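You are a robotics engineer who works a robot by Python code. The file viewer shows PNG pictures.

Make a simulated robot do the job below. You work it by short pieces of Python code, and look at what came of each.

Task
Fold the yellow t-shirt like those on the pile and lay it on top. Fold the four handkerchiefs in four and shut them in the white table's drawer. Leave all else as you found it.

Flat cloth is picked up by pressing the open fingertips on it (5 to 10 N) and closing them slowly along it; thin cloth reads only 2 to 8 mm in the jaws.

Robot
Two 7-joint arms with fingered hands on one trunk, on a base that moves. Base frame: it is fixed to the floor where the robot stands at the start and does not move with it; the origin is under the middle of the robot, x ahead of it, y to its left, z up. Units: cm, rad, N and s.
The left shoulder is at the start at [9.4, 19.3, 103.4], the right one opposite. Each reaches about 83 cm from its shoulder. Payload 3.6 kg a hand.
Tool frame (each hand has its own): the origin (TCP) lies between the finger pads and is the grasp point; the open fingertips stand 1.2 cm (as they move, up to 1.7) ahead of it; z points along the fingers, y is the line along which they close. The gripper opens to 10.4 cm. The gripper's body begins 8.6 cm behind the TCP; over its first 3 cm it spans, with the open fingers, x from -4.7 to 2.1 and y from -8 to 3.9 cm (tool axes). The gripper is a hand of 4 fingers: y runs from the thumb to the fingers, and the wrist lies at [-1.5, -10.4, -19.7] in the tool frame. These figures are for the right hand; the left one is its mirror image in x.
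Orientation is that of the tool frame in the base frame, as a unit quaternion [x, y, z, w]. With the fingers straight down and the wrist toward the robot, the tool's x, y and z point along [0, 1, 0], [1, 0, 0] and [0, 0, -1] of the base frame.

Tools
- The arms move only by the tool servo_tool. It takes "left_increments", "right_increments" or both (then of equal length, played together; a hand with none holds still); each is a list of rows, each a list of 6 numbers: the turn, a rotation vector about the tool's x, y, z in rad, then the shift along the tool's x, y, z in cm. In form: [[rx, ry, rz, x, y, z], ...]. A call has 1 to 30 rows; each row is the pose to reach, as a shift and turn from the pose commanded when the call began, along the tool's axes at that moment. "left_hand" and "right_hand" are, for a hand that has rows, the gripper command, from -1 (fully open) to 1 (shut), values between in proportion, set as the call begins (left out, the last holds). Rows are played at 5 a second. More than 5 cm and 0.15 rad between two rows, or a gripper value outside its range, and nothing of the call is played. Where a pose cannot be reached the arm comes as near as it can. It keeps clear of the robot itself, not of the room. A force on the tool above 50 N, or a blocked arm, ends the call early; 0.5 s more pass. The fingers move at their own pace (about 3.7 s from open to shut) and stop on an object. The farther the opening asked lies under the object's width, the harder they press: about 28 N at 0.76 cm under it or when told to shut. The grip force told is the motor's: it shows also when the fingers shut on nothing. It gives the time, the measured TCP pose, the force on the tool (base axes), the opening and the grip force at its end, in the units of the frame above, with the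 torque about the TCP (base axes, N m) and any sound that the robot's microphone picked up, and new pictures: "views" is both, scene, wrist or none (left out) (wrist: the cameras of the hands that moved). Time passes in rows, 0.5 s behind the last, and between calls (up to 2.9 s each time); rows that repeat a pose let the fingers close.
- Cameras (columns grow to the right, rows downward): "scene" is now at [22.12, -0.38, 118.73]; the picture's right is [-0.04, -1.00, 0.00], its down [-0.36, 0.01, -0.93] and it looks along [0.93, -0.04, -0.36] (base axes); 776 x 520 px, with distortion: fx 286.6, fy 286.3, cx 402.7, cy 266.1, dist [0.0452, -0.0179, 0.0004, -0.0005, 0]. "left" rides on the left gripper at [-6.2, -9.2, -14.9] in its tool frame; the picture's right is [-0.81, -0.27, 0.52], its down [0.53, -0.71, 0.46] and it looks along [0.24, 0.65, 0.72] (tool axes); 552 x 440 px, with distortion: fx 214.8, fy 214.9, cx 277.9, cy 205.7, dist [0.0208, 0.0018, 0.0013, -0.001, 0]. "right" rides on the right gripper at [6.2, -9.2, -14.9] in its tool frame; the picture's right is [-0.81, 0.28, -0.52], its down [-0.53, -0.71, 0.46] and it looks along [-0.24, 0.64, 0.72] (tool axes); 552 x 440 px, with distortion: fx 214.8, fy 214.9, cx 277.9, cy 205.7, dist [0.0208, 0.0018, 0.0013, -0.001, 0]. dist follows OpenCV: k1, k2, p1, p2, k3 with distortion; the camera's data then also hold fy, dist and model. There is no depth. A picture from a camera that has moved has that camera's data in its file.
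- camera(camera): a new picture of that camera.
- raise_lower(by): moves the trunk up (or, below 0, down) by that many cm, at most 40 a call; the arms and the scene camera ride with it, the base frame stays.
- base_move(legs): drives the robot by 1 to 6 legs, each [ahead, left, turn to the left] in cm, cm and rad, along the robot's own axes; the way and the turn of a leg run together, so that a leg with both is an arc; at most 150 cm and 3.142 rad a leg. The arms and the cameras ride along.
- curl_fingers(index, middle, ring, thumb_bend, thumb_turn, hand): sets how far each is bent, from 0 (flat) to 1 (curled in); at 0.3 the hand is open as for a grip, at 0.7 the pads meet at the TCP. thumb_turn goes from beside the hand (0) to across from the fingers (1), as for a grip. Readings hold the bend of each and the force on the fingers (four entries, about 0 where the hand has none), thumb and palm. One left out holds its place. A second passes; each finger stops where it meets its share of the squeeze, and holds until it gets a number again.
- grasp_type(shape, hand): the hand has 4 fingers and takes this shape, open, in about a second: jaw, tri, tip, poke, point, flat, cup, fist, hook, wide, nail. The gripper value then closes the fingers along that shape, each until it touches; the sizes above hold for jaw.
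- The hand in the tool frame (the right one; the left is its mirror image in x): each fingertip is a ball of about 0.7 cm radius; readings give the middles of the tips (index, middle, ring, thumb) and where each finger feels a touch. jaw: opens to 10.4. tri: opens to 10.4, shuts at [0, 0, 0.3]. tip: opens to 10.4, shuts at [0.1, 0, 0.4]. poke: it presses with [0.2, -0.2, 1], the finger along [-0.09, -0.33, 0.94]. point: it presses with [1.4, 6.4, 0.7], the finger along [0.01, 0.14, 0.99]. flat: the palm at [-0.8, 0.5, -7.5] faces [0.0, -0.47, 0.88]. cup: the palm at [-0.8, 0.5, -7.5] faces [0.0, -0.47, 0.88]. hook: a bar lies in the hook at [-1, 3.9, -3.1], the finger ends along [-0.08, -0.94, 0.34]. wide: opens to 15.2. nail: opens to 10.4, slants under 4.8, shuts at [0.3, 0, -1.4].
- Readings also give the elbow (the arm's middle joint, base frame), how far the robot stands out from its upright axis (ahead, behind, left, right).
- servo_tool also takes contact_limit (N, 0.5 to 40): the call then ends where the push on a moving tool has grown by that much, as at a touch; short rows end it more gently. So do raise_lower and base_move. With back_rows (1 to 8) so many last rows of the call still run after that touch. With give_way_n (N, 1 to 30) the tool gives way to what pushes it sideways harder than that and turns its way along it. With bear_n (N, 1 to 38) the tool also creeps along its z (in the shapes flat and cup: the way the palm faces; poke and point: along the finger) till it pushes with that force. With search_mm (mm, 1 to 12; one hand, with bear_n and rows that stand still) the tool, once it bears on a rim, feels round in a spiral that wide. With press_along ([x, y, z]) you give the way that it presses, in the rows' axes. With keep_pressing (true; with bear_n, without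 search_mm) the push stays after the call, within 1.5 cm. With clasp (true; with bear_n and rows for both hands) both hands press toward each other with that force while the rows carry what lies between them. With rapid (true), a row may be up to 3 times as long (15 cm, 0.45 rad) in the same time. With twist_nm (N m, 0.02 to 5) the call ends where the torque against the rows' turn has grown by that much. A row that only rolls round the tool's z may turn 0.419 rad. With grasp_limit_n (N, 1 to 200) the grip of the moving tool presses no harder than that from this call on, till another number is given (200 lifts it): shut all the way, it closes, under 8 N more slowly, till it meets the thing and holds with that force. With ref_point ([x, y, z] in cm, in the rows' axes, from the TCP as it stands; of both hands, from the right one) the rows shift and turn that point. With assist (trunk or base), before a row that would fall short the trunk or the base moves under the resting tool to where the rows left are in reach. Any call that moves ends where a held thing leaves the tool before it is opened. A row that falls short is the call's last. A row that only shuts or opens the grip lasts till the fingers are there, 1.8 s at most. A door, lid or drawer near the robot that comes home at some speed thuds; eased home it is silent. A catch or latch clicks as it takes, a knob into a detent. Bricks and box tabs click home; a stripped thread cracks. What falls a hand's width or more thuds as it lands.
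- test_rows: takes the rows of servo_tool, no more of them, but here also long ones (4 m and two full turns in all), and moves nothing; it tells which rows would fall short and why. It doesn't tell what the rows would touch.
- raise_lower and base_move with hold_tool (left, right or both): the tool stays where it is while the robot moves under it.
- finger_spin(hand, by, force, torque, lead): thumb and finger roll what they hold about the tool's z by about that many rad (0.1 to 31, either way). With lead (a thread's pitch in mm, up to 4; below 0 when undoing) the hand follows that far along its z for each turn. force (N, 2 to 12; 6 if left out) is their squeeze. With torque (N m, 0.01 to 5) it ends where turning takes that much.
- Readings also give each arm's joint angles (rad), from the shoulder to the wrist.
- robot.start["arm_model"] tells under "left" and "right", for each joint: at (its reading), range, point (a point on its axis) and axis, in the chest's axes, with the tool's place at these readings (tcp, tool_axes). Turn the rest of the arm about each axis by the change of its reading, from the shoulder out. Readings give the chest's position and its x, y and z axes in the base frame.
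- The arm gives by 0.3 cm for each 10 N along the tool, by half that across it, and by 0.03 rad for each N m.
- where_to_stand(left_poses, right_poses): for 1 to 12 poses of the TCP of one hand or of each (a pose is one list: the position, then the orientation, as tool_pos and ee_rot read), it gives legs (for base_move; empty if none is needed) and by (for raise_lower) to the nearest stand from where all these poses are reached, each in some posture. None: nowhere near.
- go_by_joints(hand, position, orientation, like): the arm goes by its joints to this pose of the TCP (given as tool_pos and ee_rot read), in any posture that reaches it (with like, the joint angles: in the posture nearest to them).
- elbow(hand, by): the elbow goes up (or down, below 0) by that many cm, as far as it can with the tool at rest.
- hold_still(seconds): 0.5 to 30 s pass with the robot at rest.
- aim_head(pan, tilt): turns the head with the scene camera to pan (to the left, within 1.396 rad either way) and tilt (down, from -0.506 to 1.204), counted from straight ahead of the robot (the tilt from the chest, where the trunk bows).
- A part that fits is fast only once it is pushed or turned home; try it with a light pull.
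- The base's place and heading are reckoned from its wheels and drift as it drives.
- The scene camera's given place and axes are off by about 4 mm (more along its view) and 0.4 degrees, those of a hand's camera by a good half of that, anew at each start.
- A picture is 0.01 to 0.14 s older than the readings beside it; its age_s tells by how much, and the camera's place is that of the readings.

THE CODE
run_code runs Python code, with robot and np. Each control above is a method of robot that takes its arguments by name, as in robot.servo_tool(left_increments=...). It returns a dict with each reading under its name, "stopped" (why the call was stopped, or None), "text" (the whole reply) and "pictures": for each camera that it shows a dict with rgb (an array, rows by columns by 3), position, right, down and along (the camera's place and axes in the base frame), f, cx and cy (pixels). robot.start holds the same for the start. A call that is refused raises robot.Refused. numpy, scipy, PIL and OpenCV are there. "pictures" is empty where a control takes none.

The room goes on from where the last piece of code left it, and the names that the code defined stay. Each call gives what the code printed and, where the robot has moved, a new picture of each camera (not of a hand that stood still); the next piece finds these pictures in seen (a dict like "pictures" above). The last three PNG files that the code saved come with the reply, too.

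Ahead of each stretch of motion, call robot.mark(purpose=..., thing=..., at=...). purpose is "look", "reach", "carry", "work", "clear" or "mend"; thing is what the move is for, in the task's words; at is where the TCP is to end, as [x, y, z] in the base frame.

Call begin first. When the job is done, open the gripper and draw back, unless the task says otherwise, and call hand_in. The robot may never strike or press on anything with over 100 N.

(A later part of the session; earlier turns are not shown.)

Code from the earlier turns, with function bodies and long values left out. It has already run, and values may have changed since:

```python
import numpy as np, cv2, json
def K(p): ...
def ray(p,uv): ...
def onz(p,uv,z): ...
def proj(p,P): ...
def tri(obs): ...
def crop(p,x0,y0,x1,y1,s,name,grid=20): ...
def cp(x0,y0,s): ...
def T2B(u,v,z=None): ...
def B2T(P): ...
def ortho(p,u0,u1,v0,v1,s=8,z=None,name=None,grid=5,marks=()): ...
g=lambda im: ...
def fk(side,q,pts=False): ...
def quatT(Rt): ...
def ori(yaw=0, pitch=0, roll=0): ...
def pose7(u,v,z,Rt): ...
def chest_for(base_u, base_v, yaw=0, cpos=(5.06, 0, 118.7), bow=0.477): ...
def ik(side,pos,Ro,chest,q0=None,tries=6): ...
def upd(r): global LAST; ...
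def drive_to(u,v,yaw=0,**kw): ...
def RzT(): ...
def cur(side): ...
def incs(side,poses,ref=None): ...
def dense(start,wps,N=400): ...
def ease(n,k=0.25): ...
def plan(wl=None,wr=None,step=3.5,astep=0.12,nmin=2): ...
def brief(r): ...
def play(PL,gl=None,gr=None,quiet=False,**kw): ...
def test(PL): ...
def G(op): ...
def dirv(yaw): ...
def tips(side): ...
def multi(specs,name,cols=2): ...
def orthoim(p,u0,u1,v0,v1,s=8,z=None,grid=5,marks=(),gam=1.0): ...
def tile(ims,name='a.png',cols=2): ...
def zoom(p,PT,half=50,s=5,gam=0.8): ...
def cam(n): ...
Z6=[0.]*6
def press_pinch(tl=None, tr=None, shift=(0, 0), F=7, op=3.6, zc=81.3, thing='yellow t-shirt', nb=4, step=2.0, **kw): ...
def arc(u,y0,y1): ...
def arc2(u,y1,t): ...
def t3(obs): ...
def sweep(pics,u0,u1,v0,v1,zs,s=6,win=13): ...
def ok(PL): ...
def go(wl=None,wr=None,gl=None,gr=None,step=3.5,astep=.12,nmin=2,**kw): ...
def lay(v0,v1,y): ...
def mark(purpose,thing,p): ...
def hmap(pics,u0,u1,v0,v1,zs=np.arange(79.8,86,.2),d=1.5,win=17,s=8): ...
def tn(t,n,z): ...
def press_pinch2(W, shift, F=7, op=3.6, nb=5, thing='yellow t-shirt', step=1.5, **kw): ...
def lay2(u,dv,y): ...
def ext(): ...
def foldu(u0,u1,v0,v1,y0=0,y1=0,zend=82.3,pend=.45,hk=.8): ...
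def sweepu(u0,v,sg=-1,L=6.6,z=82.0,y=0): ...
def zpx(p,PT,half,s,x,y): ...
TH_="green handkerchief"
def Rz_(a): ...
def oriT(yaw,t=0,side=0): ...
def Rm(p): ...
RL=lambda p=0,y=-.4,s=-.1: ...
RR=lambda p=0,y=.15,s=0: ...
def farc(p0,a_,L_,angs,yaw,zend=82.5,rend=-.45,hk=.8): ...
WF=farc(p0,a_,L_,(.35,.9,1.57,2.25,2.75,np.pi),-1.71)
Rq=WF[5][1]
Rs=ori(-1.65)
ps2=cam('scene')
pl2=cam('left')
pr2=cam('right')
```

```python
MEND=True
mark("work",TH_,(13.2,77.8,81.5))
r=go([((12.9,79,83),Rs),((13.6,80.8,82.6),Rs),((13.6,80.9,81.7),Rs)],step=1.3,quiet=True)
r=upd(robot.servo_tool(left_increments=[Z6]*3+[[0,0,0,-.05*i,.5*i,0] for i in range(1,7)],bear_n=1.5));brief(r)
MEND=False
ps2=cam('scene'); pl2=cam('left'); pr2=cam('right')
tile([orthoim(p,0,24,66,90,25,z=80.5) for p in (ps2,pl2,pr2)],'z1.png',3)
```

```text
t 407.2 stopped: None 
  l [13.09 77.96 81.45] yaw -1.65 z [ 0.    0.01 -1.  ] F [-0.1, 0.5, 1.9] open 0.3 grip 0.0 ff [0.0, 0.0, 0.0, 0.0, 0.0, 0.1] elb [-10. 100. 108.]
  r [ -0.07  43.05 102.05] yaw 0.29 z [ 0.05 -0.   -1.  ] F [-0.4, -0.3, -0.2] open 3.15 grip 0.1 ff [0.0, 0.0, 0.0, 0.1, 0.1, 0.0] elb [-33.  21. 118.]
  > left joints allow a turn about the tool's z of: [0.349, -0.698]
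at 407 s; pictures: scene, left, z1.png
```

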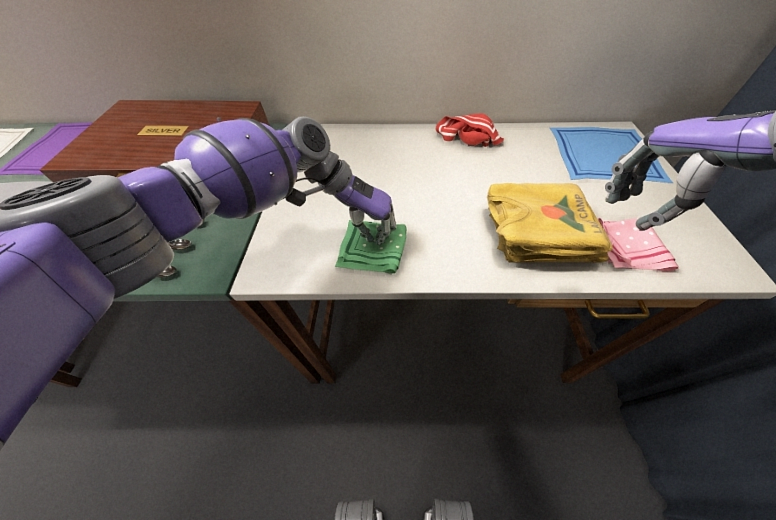

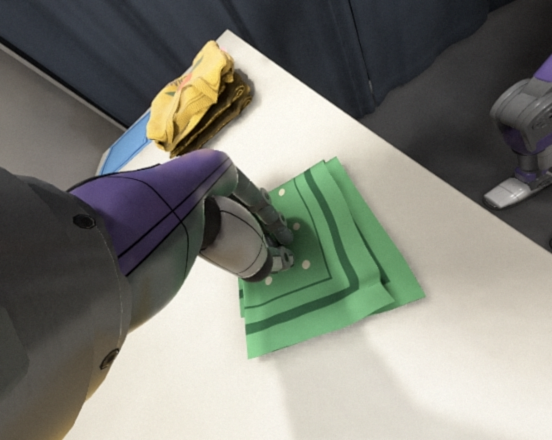

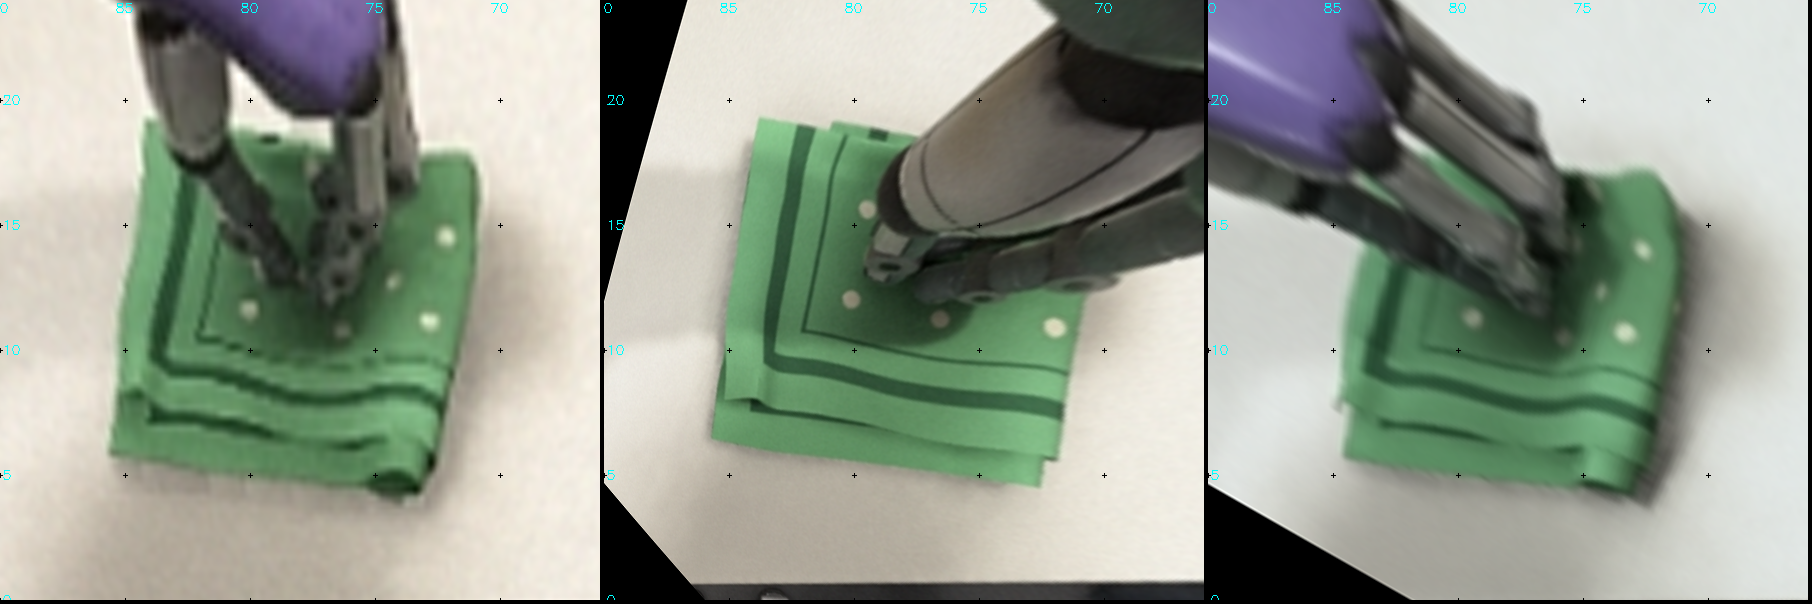

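```python
MEND=True
Rs=oriT(-1.71,-.12)
mark("work",TH_,(13.0,82.4,81.3))
r=go([((13.1,78.3,83.2),ori(-1.67)),((13.2,82,84.3),ori(-1.69)),((13.3,84.8,83.2),Rs),((13.3,84.9,81.55),Rs)],step=1.8,quiet=True)
print(tips('left'))
# level slide along the table, in tool axes
Rc=cur('left')[1]; d_=Rc.T@np.array([-.137,-.99,0]); dn=Rc.T@np.array([0,0,-1.])
r=upd(robot.servo_tool(left_increments=[Z6]*3+[[0,0,0,*(d_*.45*i)] for i in range(1,7)],bear_n=1.2,press_along=list(dn)));brief(r)
MEND=False
ps2=cam('scene'); pl2=cam('left'); pr2=cam('right')
tile([orthoim(p,0,24,66,90,25,z=80.5) for p in (ps2,pl2,pr2)],'z1.png',3)
```

```text
[[12.58 84.18 80.96]
 [14.24 83.83 80.86]
 [15.87 83.57 81.2 ]
 [13.4  85.75 81.28]]
t 411.9 stopped: None 
  l [12.9  82.21 81.46] yaw -1.71 z [ 0.01  0.11 -0.99] F [-0.3, 0.1, 1.7] open 0.33 grip 0.0 ff [0.0, 0.1, 0.0, 0.1, 0.0, 0.0] elb [-10. 101. 108.]
  r [ -0.06  43.05 102.05] yaw 0.29 z [ 0.05 -0.   -1.  ] F [-0.5, -0.2, -0.1] open 3.15 grip 0.1 ff [0.1, 0.0, 0.0, 0.1, 0.1, 0.0] elb [-33.  21. 118.]
  > left joints allow a turn about the tool's z of: [0.349, -3.665]
at 412 s; pictures: scene, left, z1.png
```

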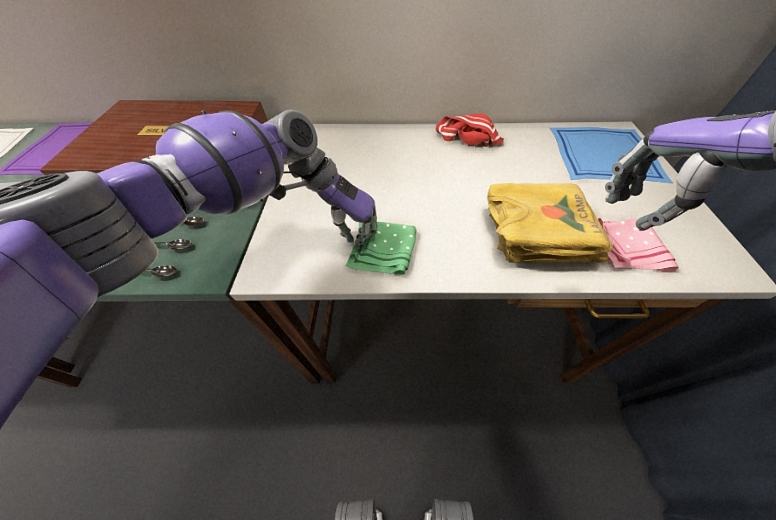

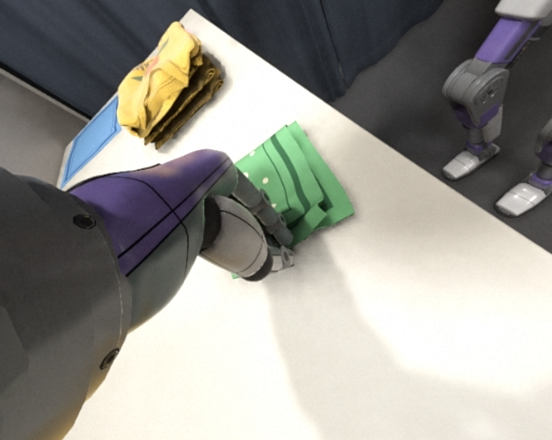

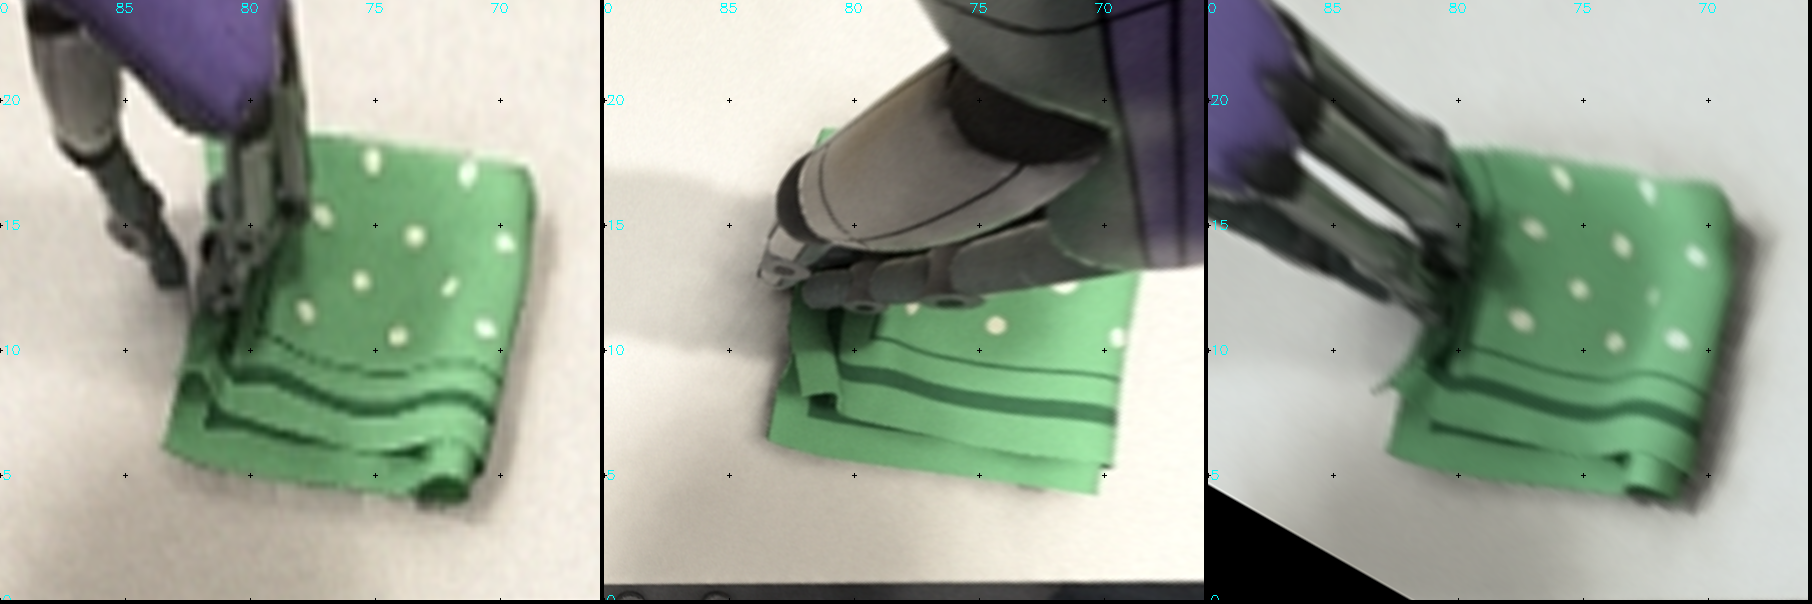

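```python
mark("clear",TH_,(10,84,96))
r=go([((12.9,82.6,84),Rs),((11,84,90),ori(-1.1,.1)),((9,85,96),ori(-.45,.25))],[((4,50,100),ori(.3,.15)),((9,56,96),ori(.35,.25))],gl=G(3.5),gr=G(3.5),step=3.2,astep=.14)
pg=cam('left')
TH_="red handkerchief"
mark("reach",TH_,(36.5,35,96))
r=drive_to(-17.5,51)
ps=cam('scene'); pl=cam('left'); pr=cam('right')
P2=(54,51,82)
tile([zoom(ps,P2,50,9),zoom(pl,P2,75,6),zoom(pr,P2,75,6),orthoim(pg,0,24,64,88,25,z=80.5)],'z1.png',2)
print(cur('left')[0],cur('right')[0])
```

```text
t 415.2 stopped: None 
  l [ 8.94 85.03 95.96] yaw -0.46 z [ 0.25 -0.   -0.97] F [0.0, -0.3, -0.8] open 3.57 grip 0.0 ff [0.1, 0.0, 0.1, 0.1, 0.1, 0.0] elb [-20. 115. 112.]
  r [ 8.94 55.99 95.94] yaw 0.36 z [ 0.25  0.   -0.97] F [-0.3, -0.1, -0.3] open 3.42 grip 0.1 ff [0.1, 0.0, 0.0, 0.0, 0.1, 0.0] elb [-21.  27. 111.]
  > left joints allow a turn about the tool's z of: [3.665, -2.094]
  > right joints allow a turn about the tool's z of: [2.094, -3.665]
base [-18.    50.38] 0.004 None
[36.1  64.27 95.99] [36.05 35.28 95.96]
at 418 s; pictures: scene, right, left, z1.png
```

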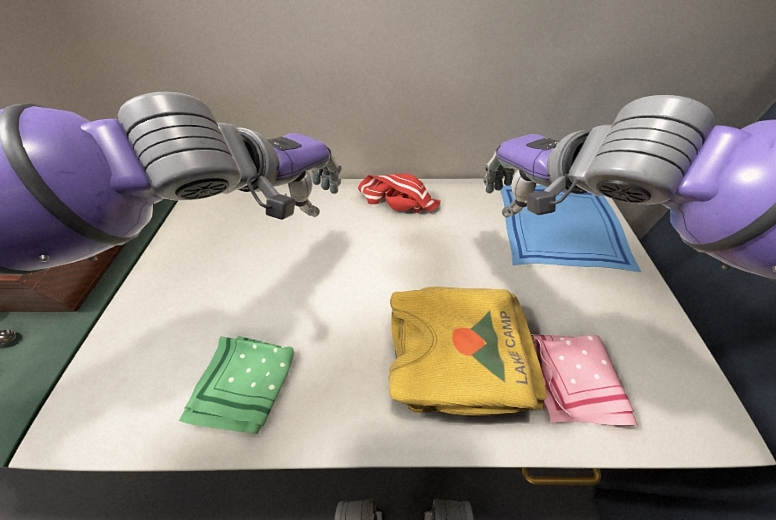

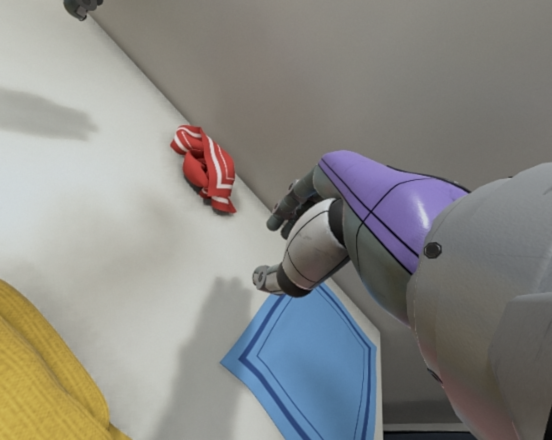

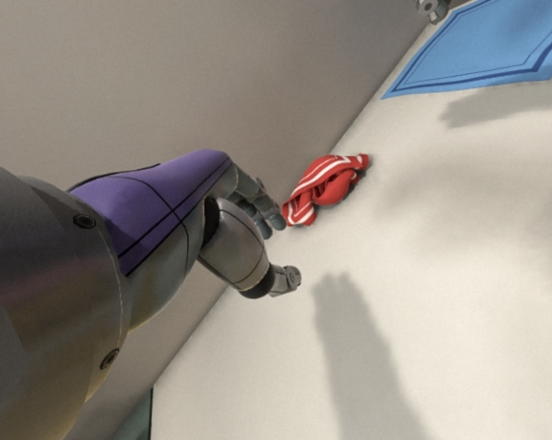

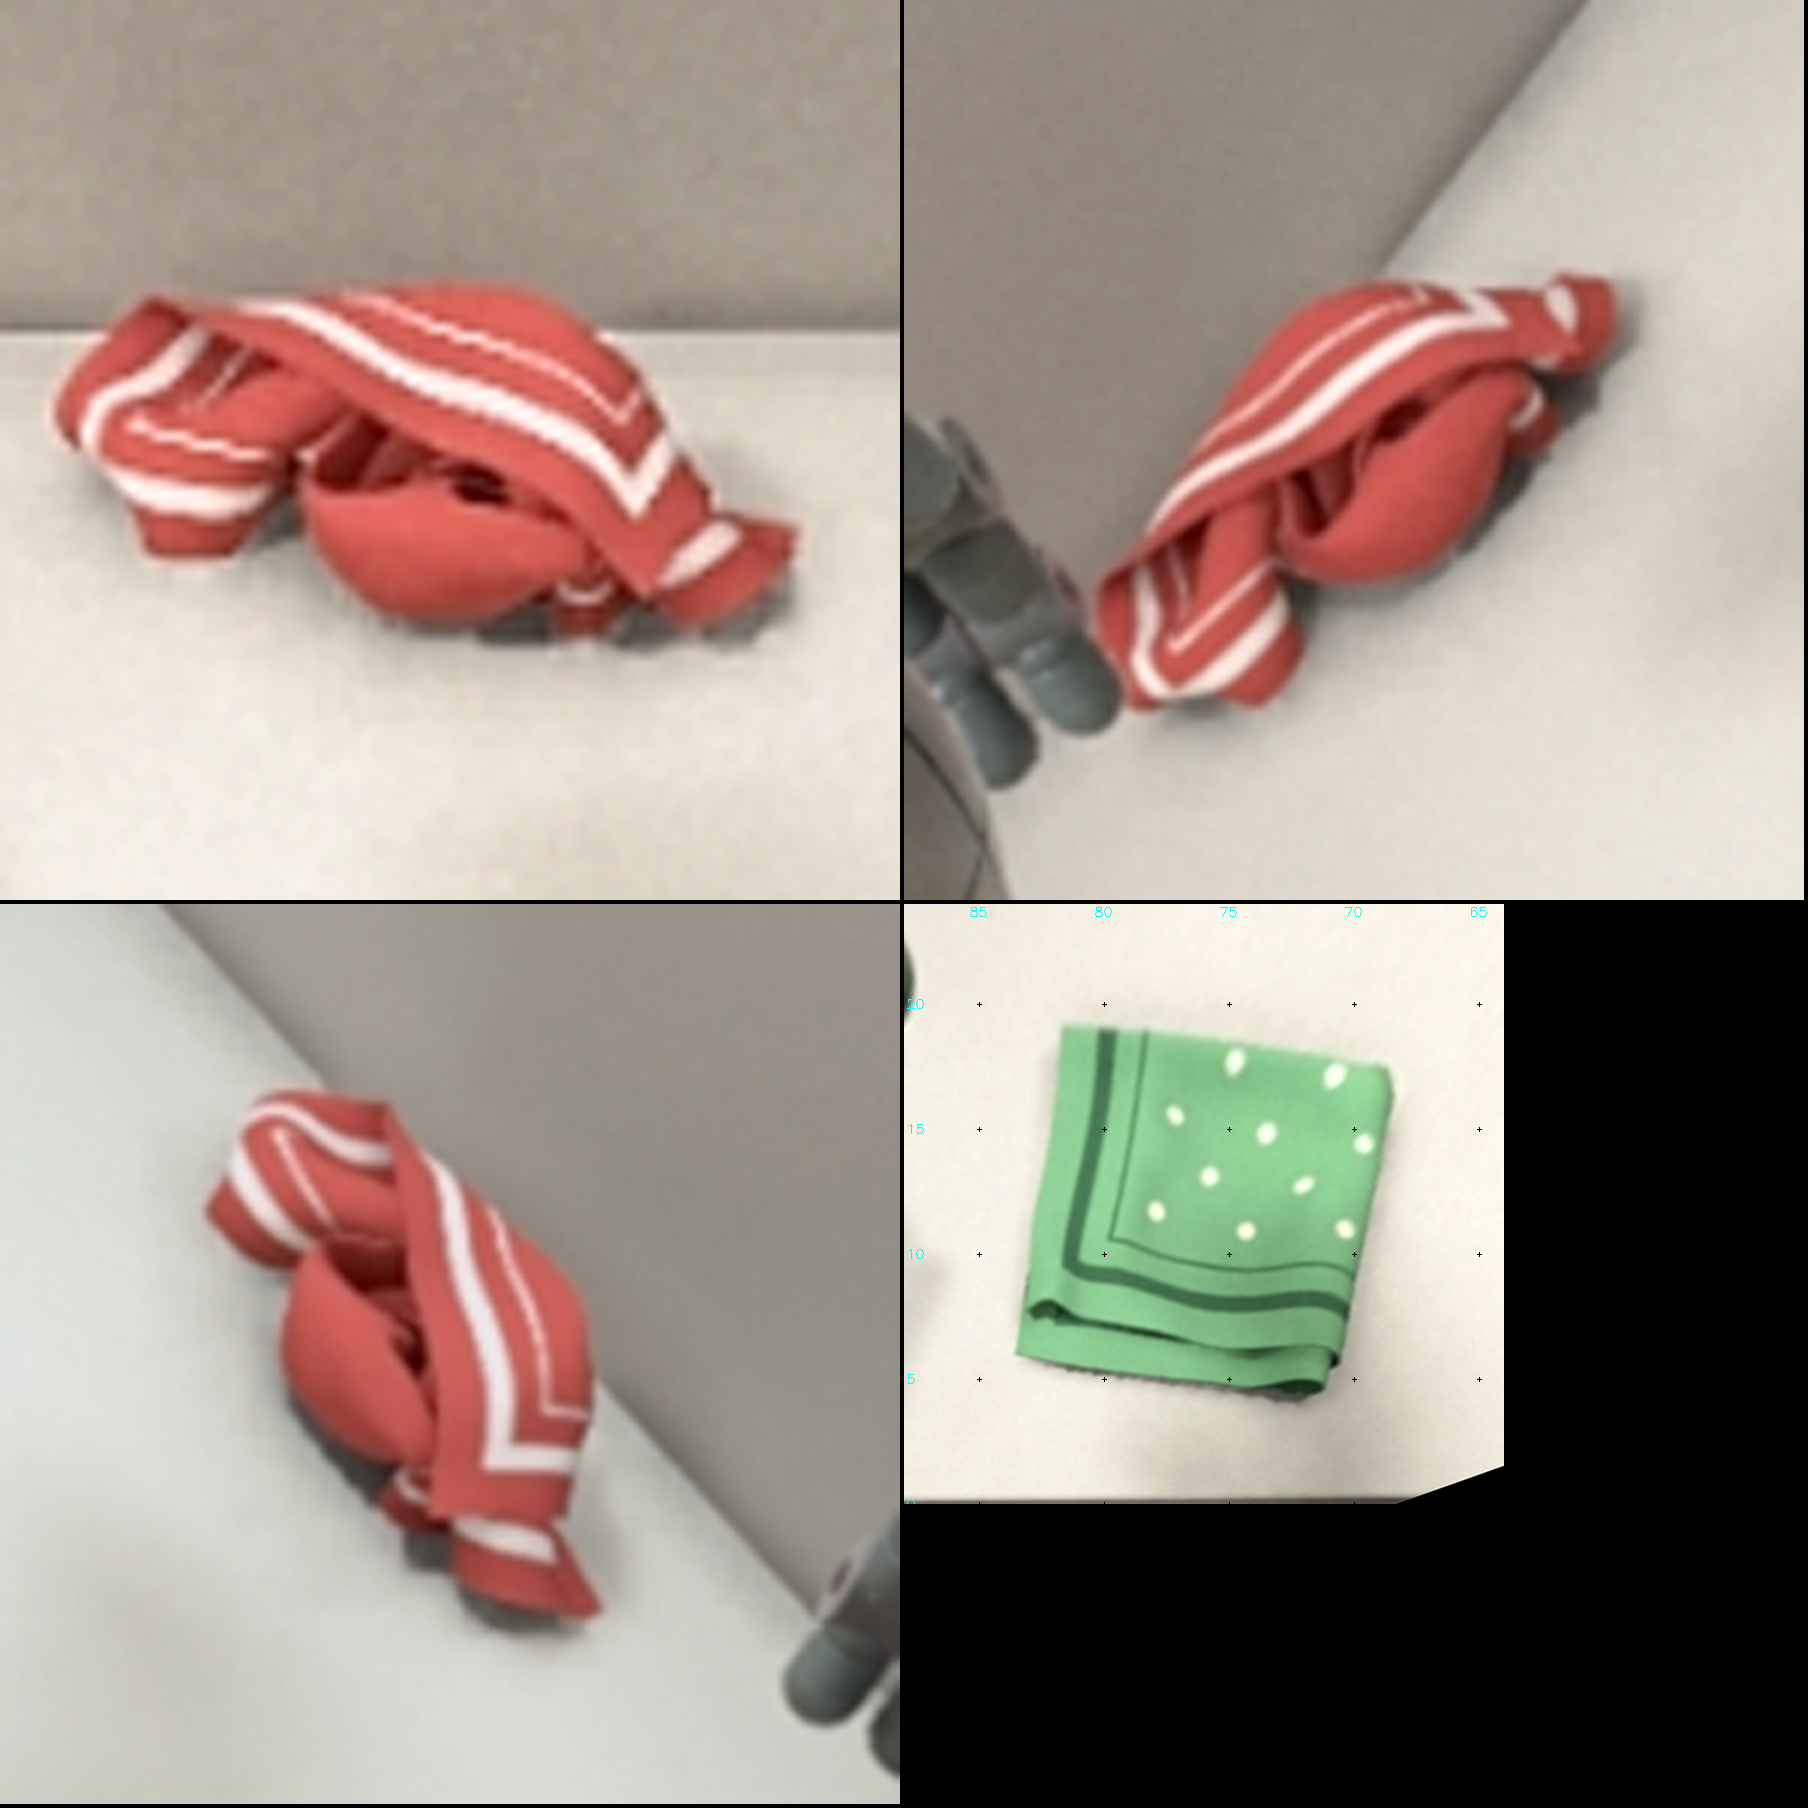

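```python
R3={'corner':((655,595),(1556-904,365),(436,1515-904)),'band':((634,517),(1507-904,324),(486,1468-904)),'thin':((620,422),(1425-904,300),(545,1410-904))}
for n,(a,b,c) in R3.items(): print(n,t3([zpx(ps,P2,50,9,*a),zpx(pl,P2,75,6,*b),zpx(pr,P2,75,6,*c)]))
hmap([ps,pl,pr],47,57,42,54,d=1,win=11)
tile([orthoim(p,42,64,38,64,22,z=83) for p in (ps,pl,pr)],'z1.png',3)
```

```text
corner (array([48.85, 46.37, 82.05]), [0.61, 0.38, 0.37])
band (array([49.73, 46.59, 83.8 ]), [0.23, 0.19, 0.2])
thin (array([51.92, 46.98, 85.03]), [0.27, 0.21, 0.22])
   v   54.0  53.0  52.0  51.0  50.0  49.0  48.0  47.0  46.0  45.0  44.0  43.0  42.0
 57.0     .     .     .     .     .     .     .  81.4  84.8  84.8  84.8  82.2  82.2
 56.0     .     .     .     .     .     .     .     .  85.6  85.6  83.2  80.6  79.8
 55.0  83.6  83.2     .     .     .     .     .     .     .  82.8  83.8  80.6  79.8
 54.0  85.2  83.6  85.2  84.8  82.2  86.0  85.4     .  84.8  85.2  84.6  84.6  80.4
 53.0  81.8  82.0  86.0  85.6  83.0  82.6  86.0     .  84.0  86.0  85.4  81.4  80.4
 52.0  82.8  82.6  85.6  79.8  86.0  79.8     .     .  84.4  86.0  86.0  86.0  80.0
 51.0  83.4  83.4  85.2  86.0  80.6  80.8  85.8     .  83.6  82.2  83.6  86.0  79.8
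 50.0  80.0  79.8  79.8  85.6  81.8  85.8  79.8  79.8  82.6  81.0  79.8  79.8  80.2
 49.0  80.8  80.4  80.4  80.0  79.8  79.8  80.0  80.0  79.8  80.2  80.0  80.2  80.8
 48.0  81.6  81.2  81.0  81.2  80.8  80.8  81.2  80.8  80.6  81.0  81.0  81.2  81.4
 47.0  82.6  82.2  82.2  82.0  81.8  81.8  82.2  82.2  81.8  82.0  81.8  82.0  82.2
at 418 s; pictures: z1.png
```

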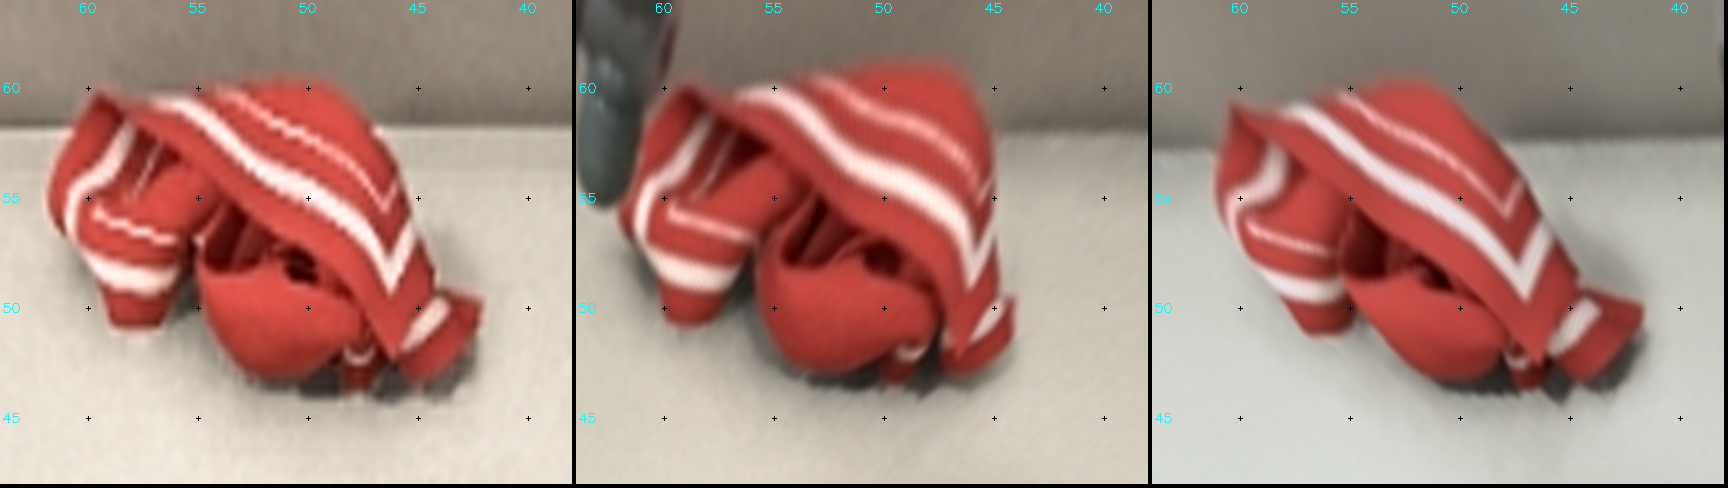

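```python
R4={'thin':((132,425),(268,650),(277,226)),'band':((83,445),(268,694),(243,222)),'lowedge':((148,555),(354,706),(208,309)),'peak':((157,297),(200,575),(385,200))}
for n,(a,b,c) in R4.items(): print(n,t3([zpx(ps,P2,50,9,*a),zpx(pl,P2,75,6,*b),zpx(pr,P2,75,6,*c)]))
```

```text
thin (array([54.15, 59.76, 82.95]), [0.15, 0.16, 0.26])
band (array([54.3 , 60.99, 81.95]), [0.29, 0.09, 0.27])
lowedge (array([52.68, 59.49, 79.86]), [0.05, 0.25, 0.24])
peak (array([57.3 , 59.08, 84.61]), [0.17, 0.19, 0.36])
at 418 s; pictures: none, as the robot has not moved
```

```python
Rb=ori(-.3,.03)
print(ok(plan([((48,62,93),ori(-.35,.15)),((53.3,60.4,88),Rb),((53.6,60.3,81.3),Rb)])))
mark("reach",TH_,(53.3,60.4,87.5))
r=go([((48,62,93),ori(-.35,.15)),((53.3,60.4,87.5),Rb)],step=3.2)
pl2=cam('left');T_=tips('left');print(T_)
tile([zoom(pl2,(54,59,82),75,6),orthoim(pl2,46,64,50,68,45,z=82,marks=[t[:2] for t in T_])],'z1.png',2)
```

```text
True
t 421.1 stopped: None 
  l [53.27 60.48 87.53] yaw -0.30 z [ 0.04  0.   -1.  ] F [-0.1, -0.2, -0.6] open 3.57 grip 0.1 ff [0.0, 0.0, 0.0, 0.0, 0.0, 0.0] elb [ 18.  79. 110.]
  r [36.07 35.27 95.95] yaw 0.36 z [ 0.24 -0.   -0.97] F [-0.3, -0.2, -0.4] open 3.42 grip 0.1 ff [0.0, 0.0, 0.0, 0.1, 0.0, 0.0] elb [  6.   6. 111.]
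  > left joints allow a turn about the tool's z of: [0.524, -1.222]
[[55.52 59.13 87.19]
 [55.95 60.79 87.21]
 [56.44 62.26 87.67]
 [50.81 61.2  87.17]]
at 421 s; pictures: scene, left, z1.png
```

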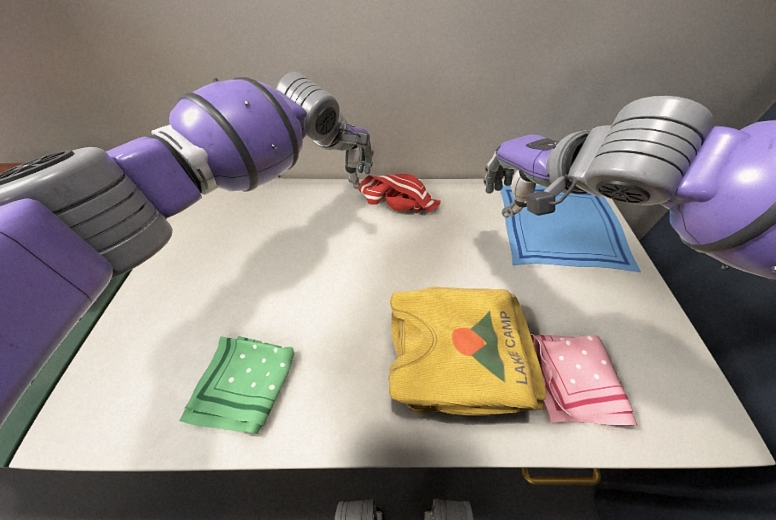

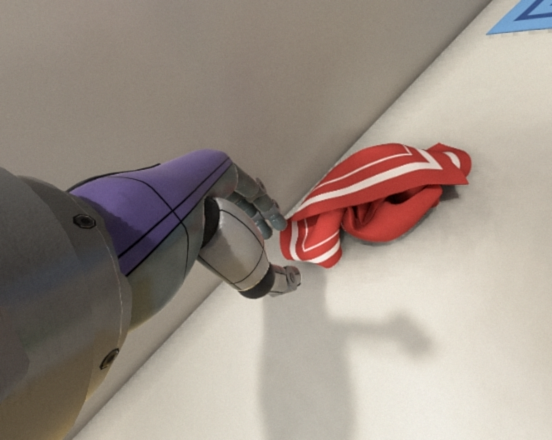

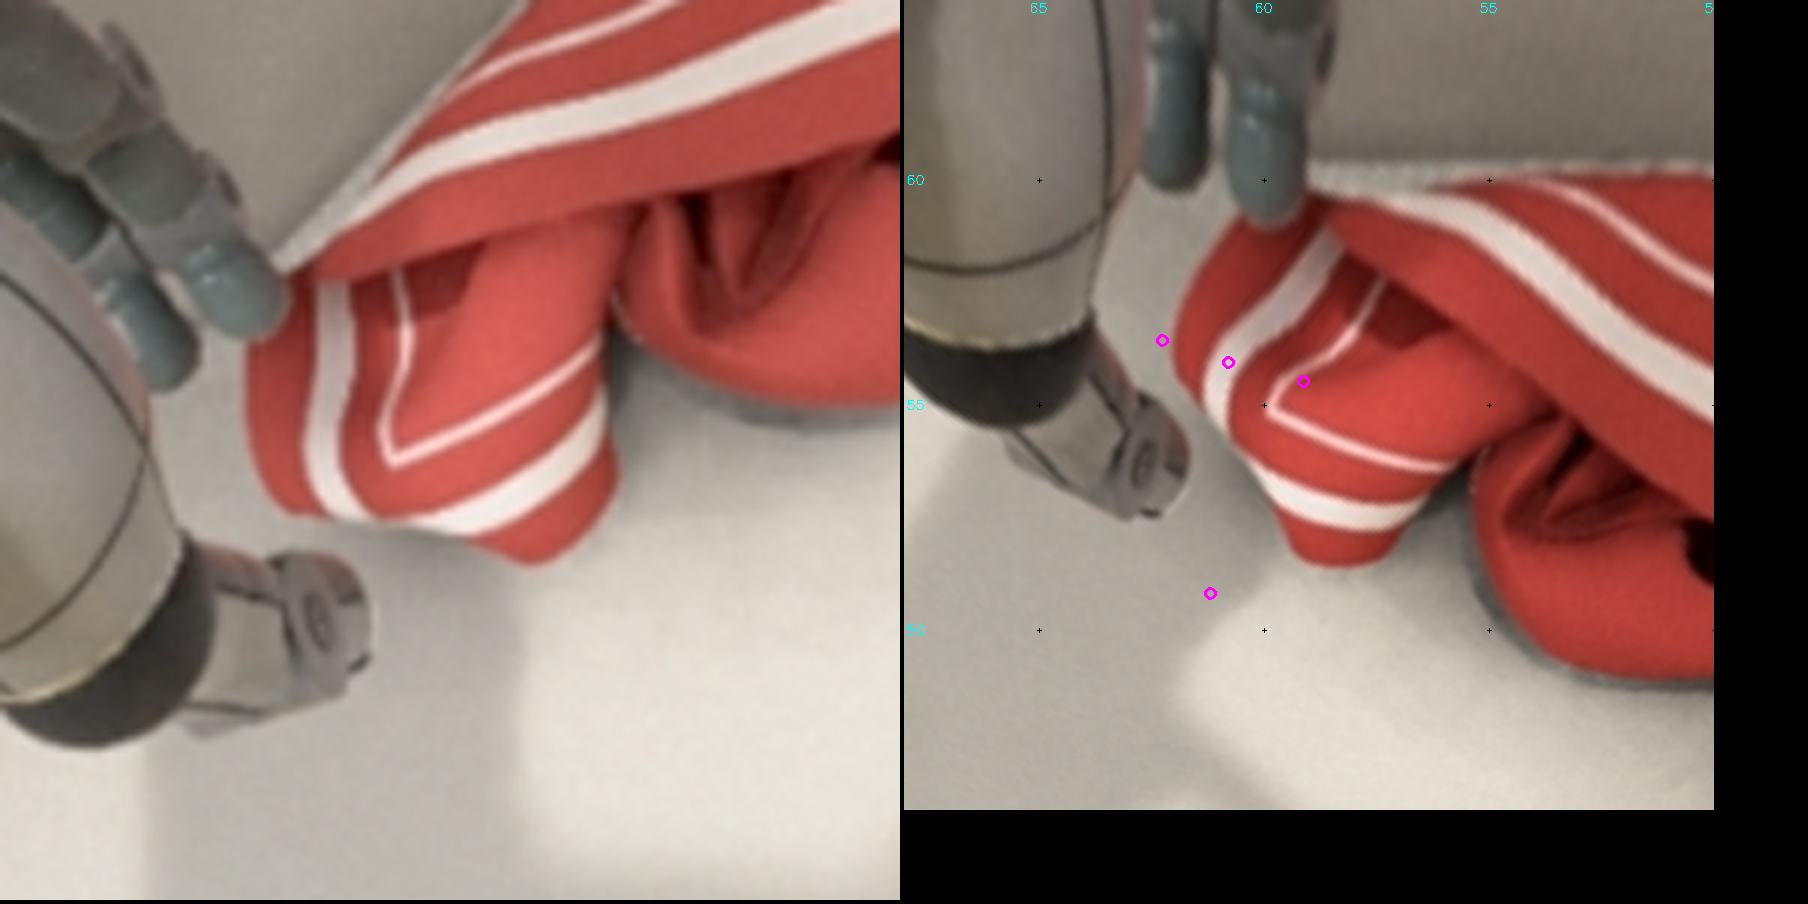

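```python
for yw in (-.75,-.65,-.55,-.45):
    Rb=ori(yw,.02); W=[((53.7,60.2,84.5),Rb),((53.8,60.1,82),Rb),((55,59.2,81.2),Rb)]
    if ok(plan(W)): break
print(yw)
r=press_pinch2({'left':W[:2]},{'left':1.3},F=5,op=3.6,nb=5,thing=TH_)
p0=cur('left')[0]
mark("carry",TH_,(51,59,92))
r=go([((p0[0]-.5,p0[1],85),Rb),((50,59,92),ori(yw,.15))],step=2.2)
ps2=cam('scene'); pl2=cam('left'); pr2=cam('right')
PH=(52,55,86)
tile([zoom(ps2,PH,50,6),zoom(pl2,PH,100,3),zoom(pr2,PH,75,4)],'z1.png',3)
```

```text
TEST FAIL 8 rows: left hand would fall short: row 7, 8 (row 7: the arm is stretched; short by 0.9 cm and 0.0 rad; the last pose is in reach with the trunk moved by -5.0 cm; with assist the robot looks for a place from which the rows are in reach)
TEST FAIL 7 rows: left hand would fall short: row 7 (row 7: the arm is stretched; short by 0.8 cm and 0.0 rad; the last pose is in reach with the trunk moved by -15.0 cm; with assist the robot looks for a place from which the rows are in reach)
-0.55
t 424.1 stopped: None 
  l [53.77 59.96 81.2 ] yaw -0.55 z [ 0.01 -0.   -1.  ] F [-0.9, -0.3, 6.7] open 3.63 grip 0.0 ff [0.1, 0.1, 0.1, 0.1, 6.4, 0.1] elb [ 18.  73. 107.]
  r [36.02 35.27 95.99] yaw 0.36 z [ 0.25 -0.   -0.97] F [-0.4, -0.1, -0.2] open 3.42 grip 0.0 ff [0.0, 0.0, 0.0, 0.1, 0.0, 0.1] elb [  6.   6. 111.]
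  > left joints allow a turn about the tool's z of: [0.0, 0.0]
t 426.4 stopped: None 
  l [54.82 59.33 81.34] yaw -0.54 z [ 0.01 -0.   -1.  ] F [-2.0, 0.2, 6.0] open 0.0 grip 27.5 ff [0.1, 0.1, 0.0, 0.0, 5.5, 0.0] elb [ 19.  68. 109.]
  r [36.02 35.27 95.98] yaw 0.36 z [ 0.25 -0.   -0.97] F [-0.2, -0.3, -0.3] open 3.42 grip 0.1 ff [0.0, 0.1, 0.0, 0.0, 0.0, 0.1] elb [  6.   6. 111.]
  > left joints allow a turn about the tool's z of: [0.0, 0.0]
t 428.4 stopped: None 
  l [49.95 59.08 91.69] yaw -0.56 z [ 0.15  0.   -0.99] F [0.1, -0.7, -0.8] open 0.0 grip 28.4 ff [0.0, 0.0, 0.1, 0.0, 0.0, 0.0] elb [ 16.  83. 110.]
  r [36.08 35.26 95.95] yaw 0.36 z [ 0.25 -0.   -0.97] F [-0.4, -0.1, -0.2] open 3.42 grip 0.0 ff [0.1, 0.0, 0.0, 0.0, 0.1, 0.0] elb [  6.   6. 111.]
  > left joints allow a turn about the tool's z of: [0.873, -1.92]
at 429 s; pictures: scene, left, z1.png
```

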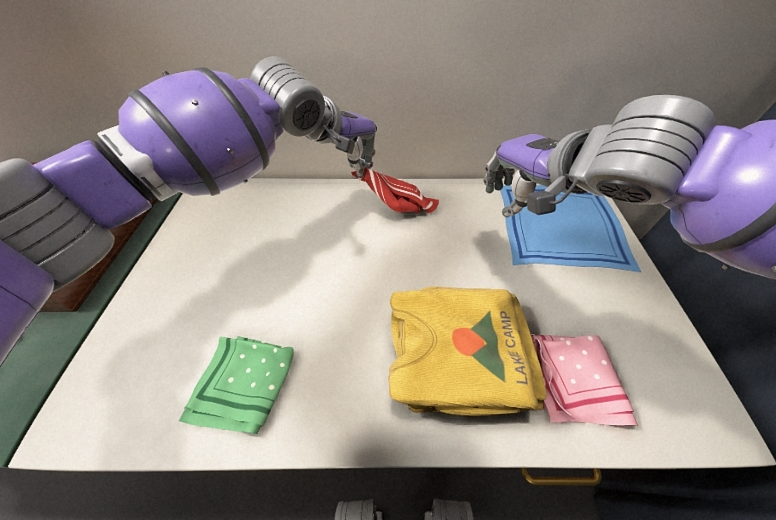

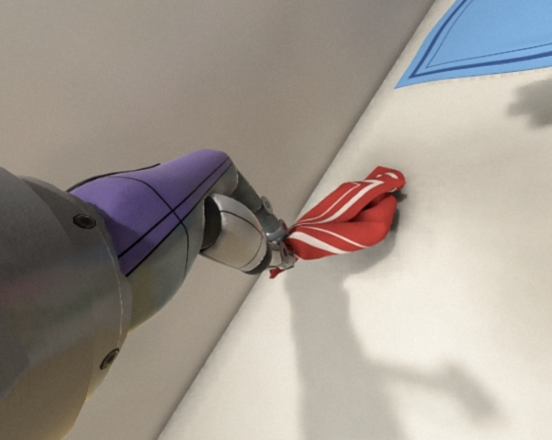

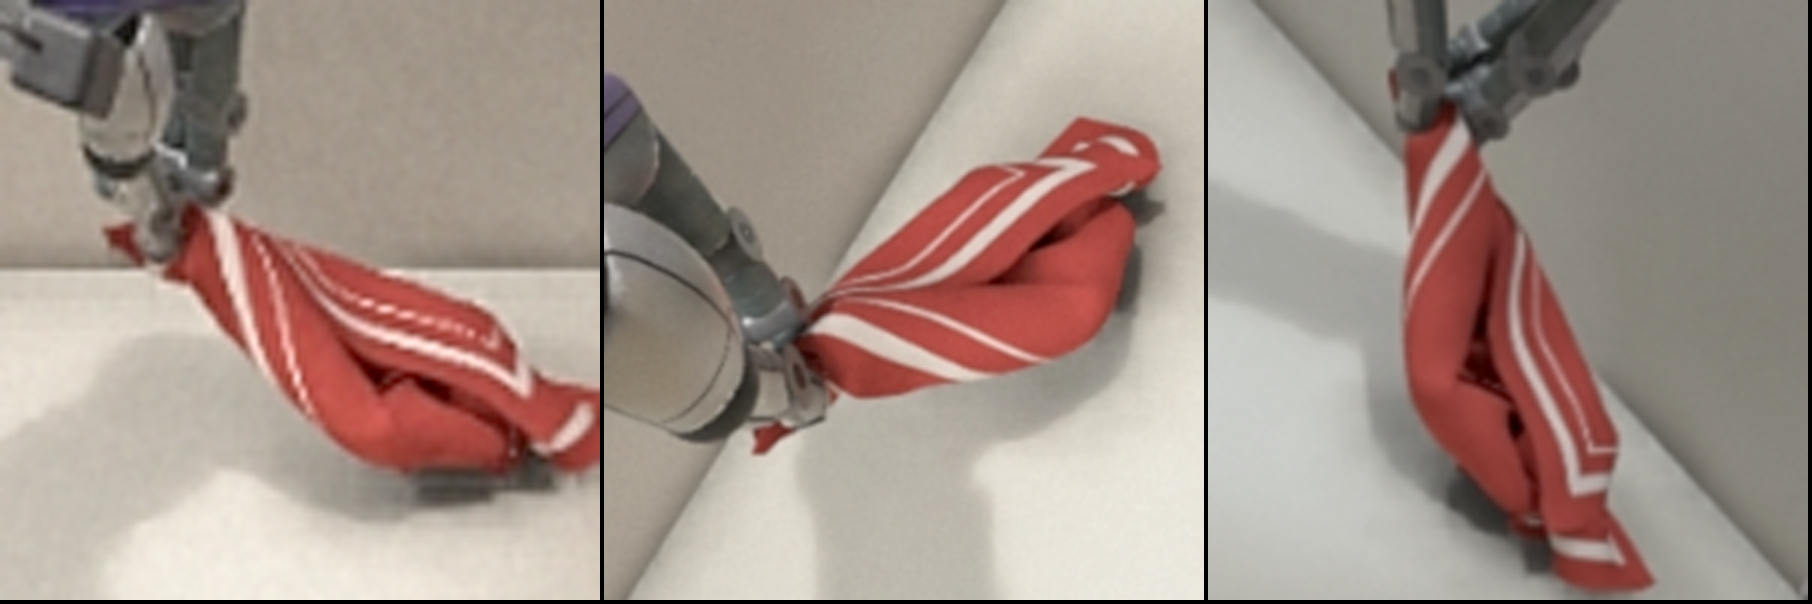

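```python
mark("carry",TH_,(38,62,113))
r=go([((46,59,101),ori(-.65,.25)),((41,61,109),oriT(-.8,.35,.15)),((38,62,113),oriT(-1.0,.4,.25))],[((36,38,97),oriT(.35,.1,.4)),((37,42,97),oriT(.3,0,.9))],step=2.6,astep=.09)
```

```text
t 432.0 stopped: None 
  l [ 38.13  62.03 113.03] yaw -1.10 z [ 0.4  -0.21 -0.89] F [-0.1, -0.5, -0.2] open 0.0 grip 28.7 ff [0.1, 0.0, 0.0, 0.0, 0.1, 0.1] elb [  8.  95. 116.]
  r [37.02 42.01 97.01] yaw 0.30 z [-0.23  0.75 -0.62] F [-0.9, -0.2, -0.4] open 3.42 grip 0.1 ff [0.0, 0.0, 0.0, 0.0, 0.0, 0.0] elb [  7.   8. 107.]
  > left joints allow a turn about the tool's z of: [2.793, -2.793]
  > right joints allow a turn about the tool's z of: [2.443, -1.571]
at 432 s; pictures: scene, right, left
```

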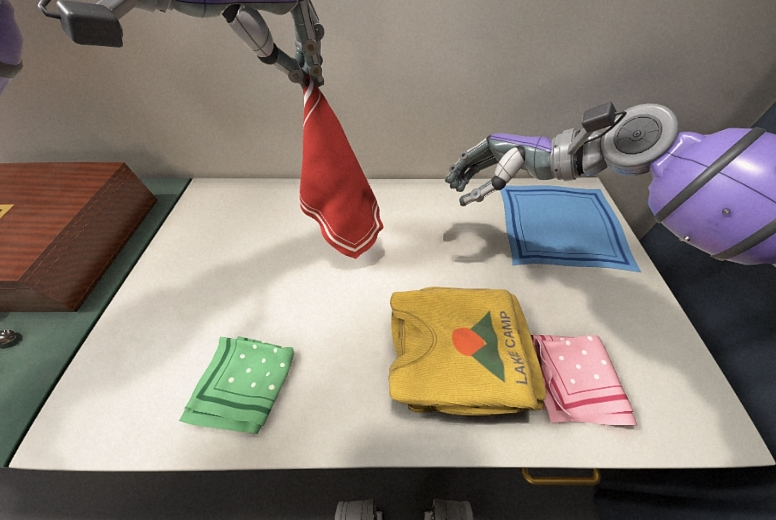

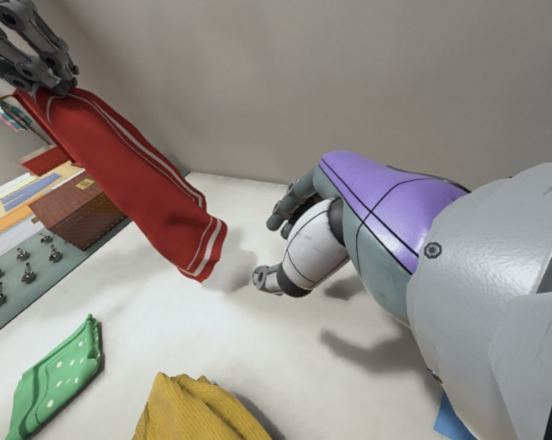

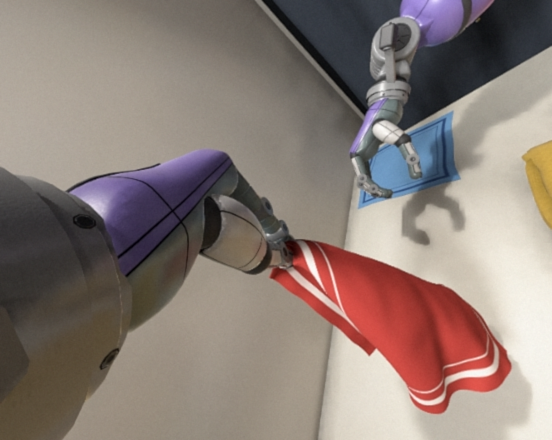

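```python
ps2=cam('scene'); pl2=cam('left'); pr2=cam('right')
PH=(38,61,97)
tile([zoom(ps2,PH,100,3),zoom(pr2,PH,100,3),zoom(pl2,PH,150,2)],'z1.png',3)
```

```text
at 434 s; pictures: z1.png
```

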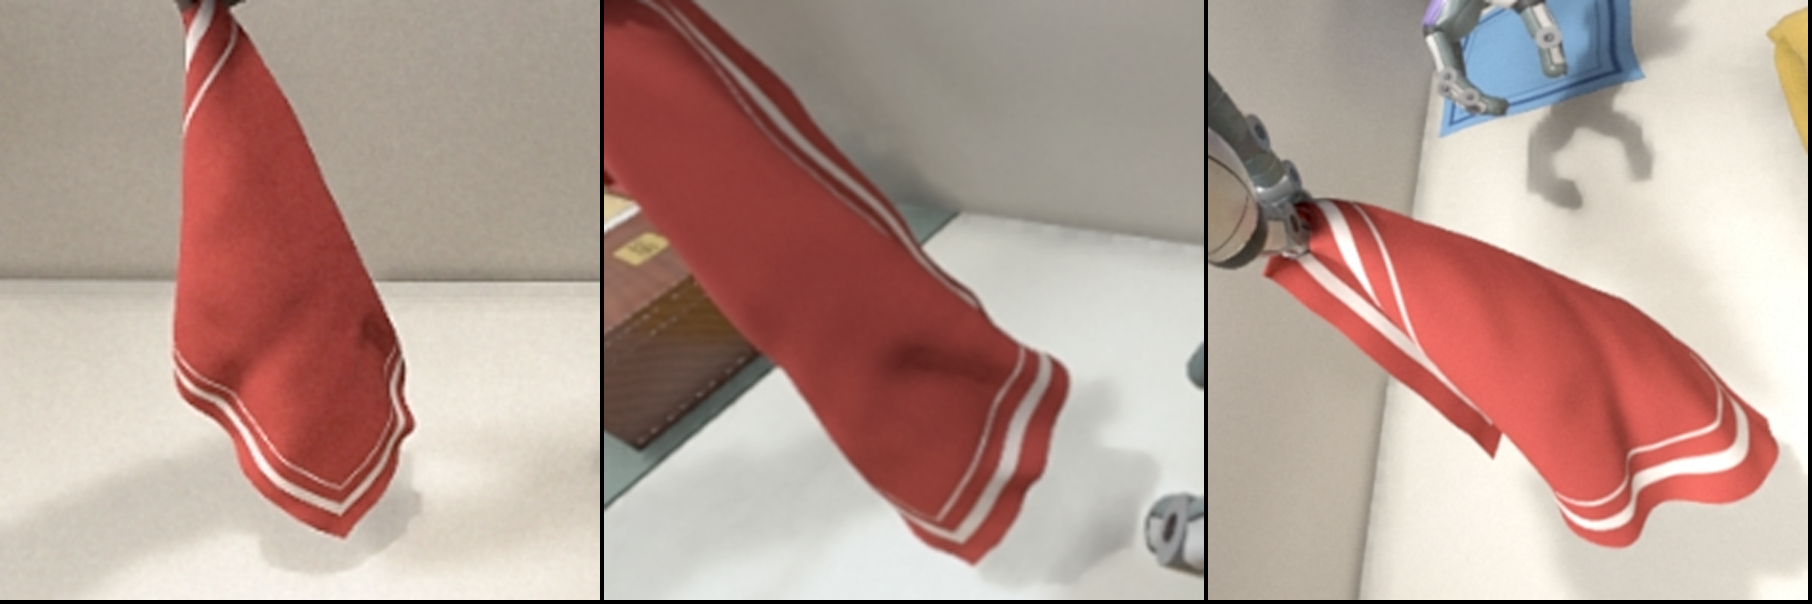

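```python
wl=[((36,62,113),oriT(-1.7,.28,.33)),((34,62,113),oriT(-2.35,.15,.38))]
mark("carry",TH_,(34,62,113))
r=go(wl,None,step=2.6,astep=.1)
```

```text
t 437.6 stopped: None 
  l [ 34.04  62.   112.97] yaw -2.41 z [ 0.16 -0.36 -0.92] F [0.5, -0.7, -0.6] open 0.0 grip 28.5 ff [0.0, 0.0, 0.1, 0.1, 0.0, 0.0] elb [ 16.  86. 117.]
  r [37.02 42.03 97.02] yaw 0.30 z [-0.23  0.75 -0.62] F [-0.5, 0.2, -0.3] open 3.42 grip 0.1 ff [0.0, 0.1, 0.1, 0.0, 0.0, 0.0] elb [  7.   8. 107.]
  > left joints allow a turn about the tool's z of: [1.396, -4.887]
at 438 s; pictures: scene, left
```

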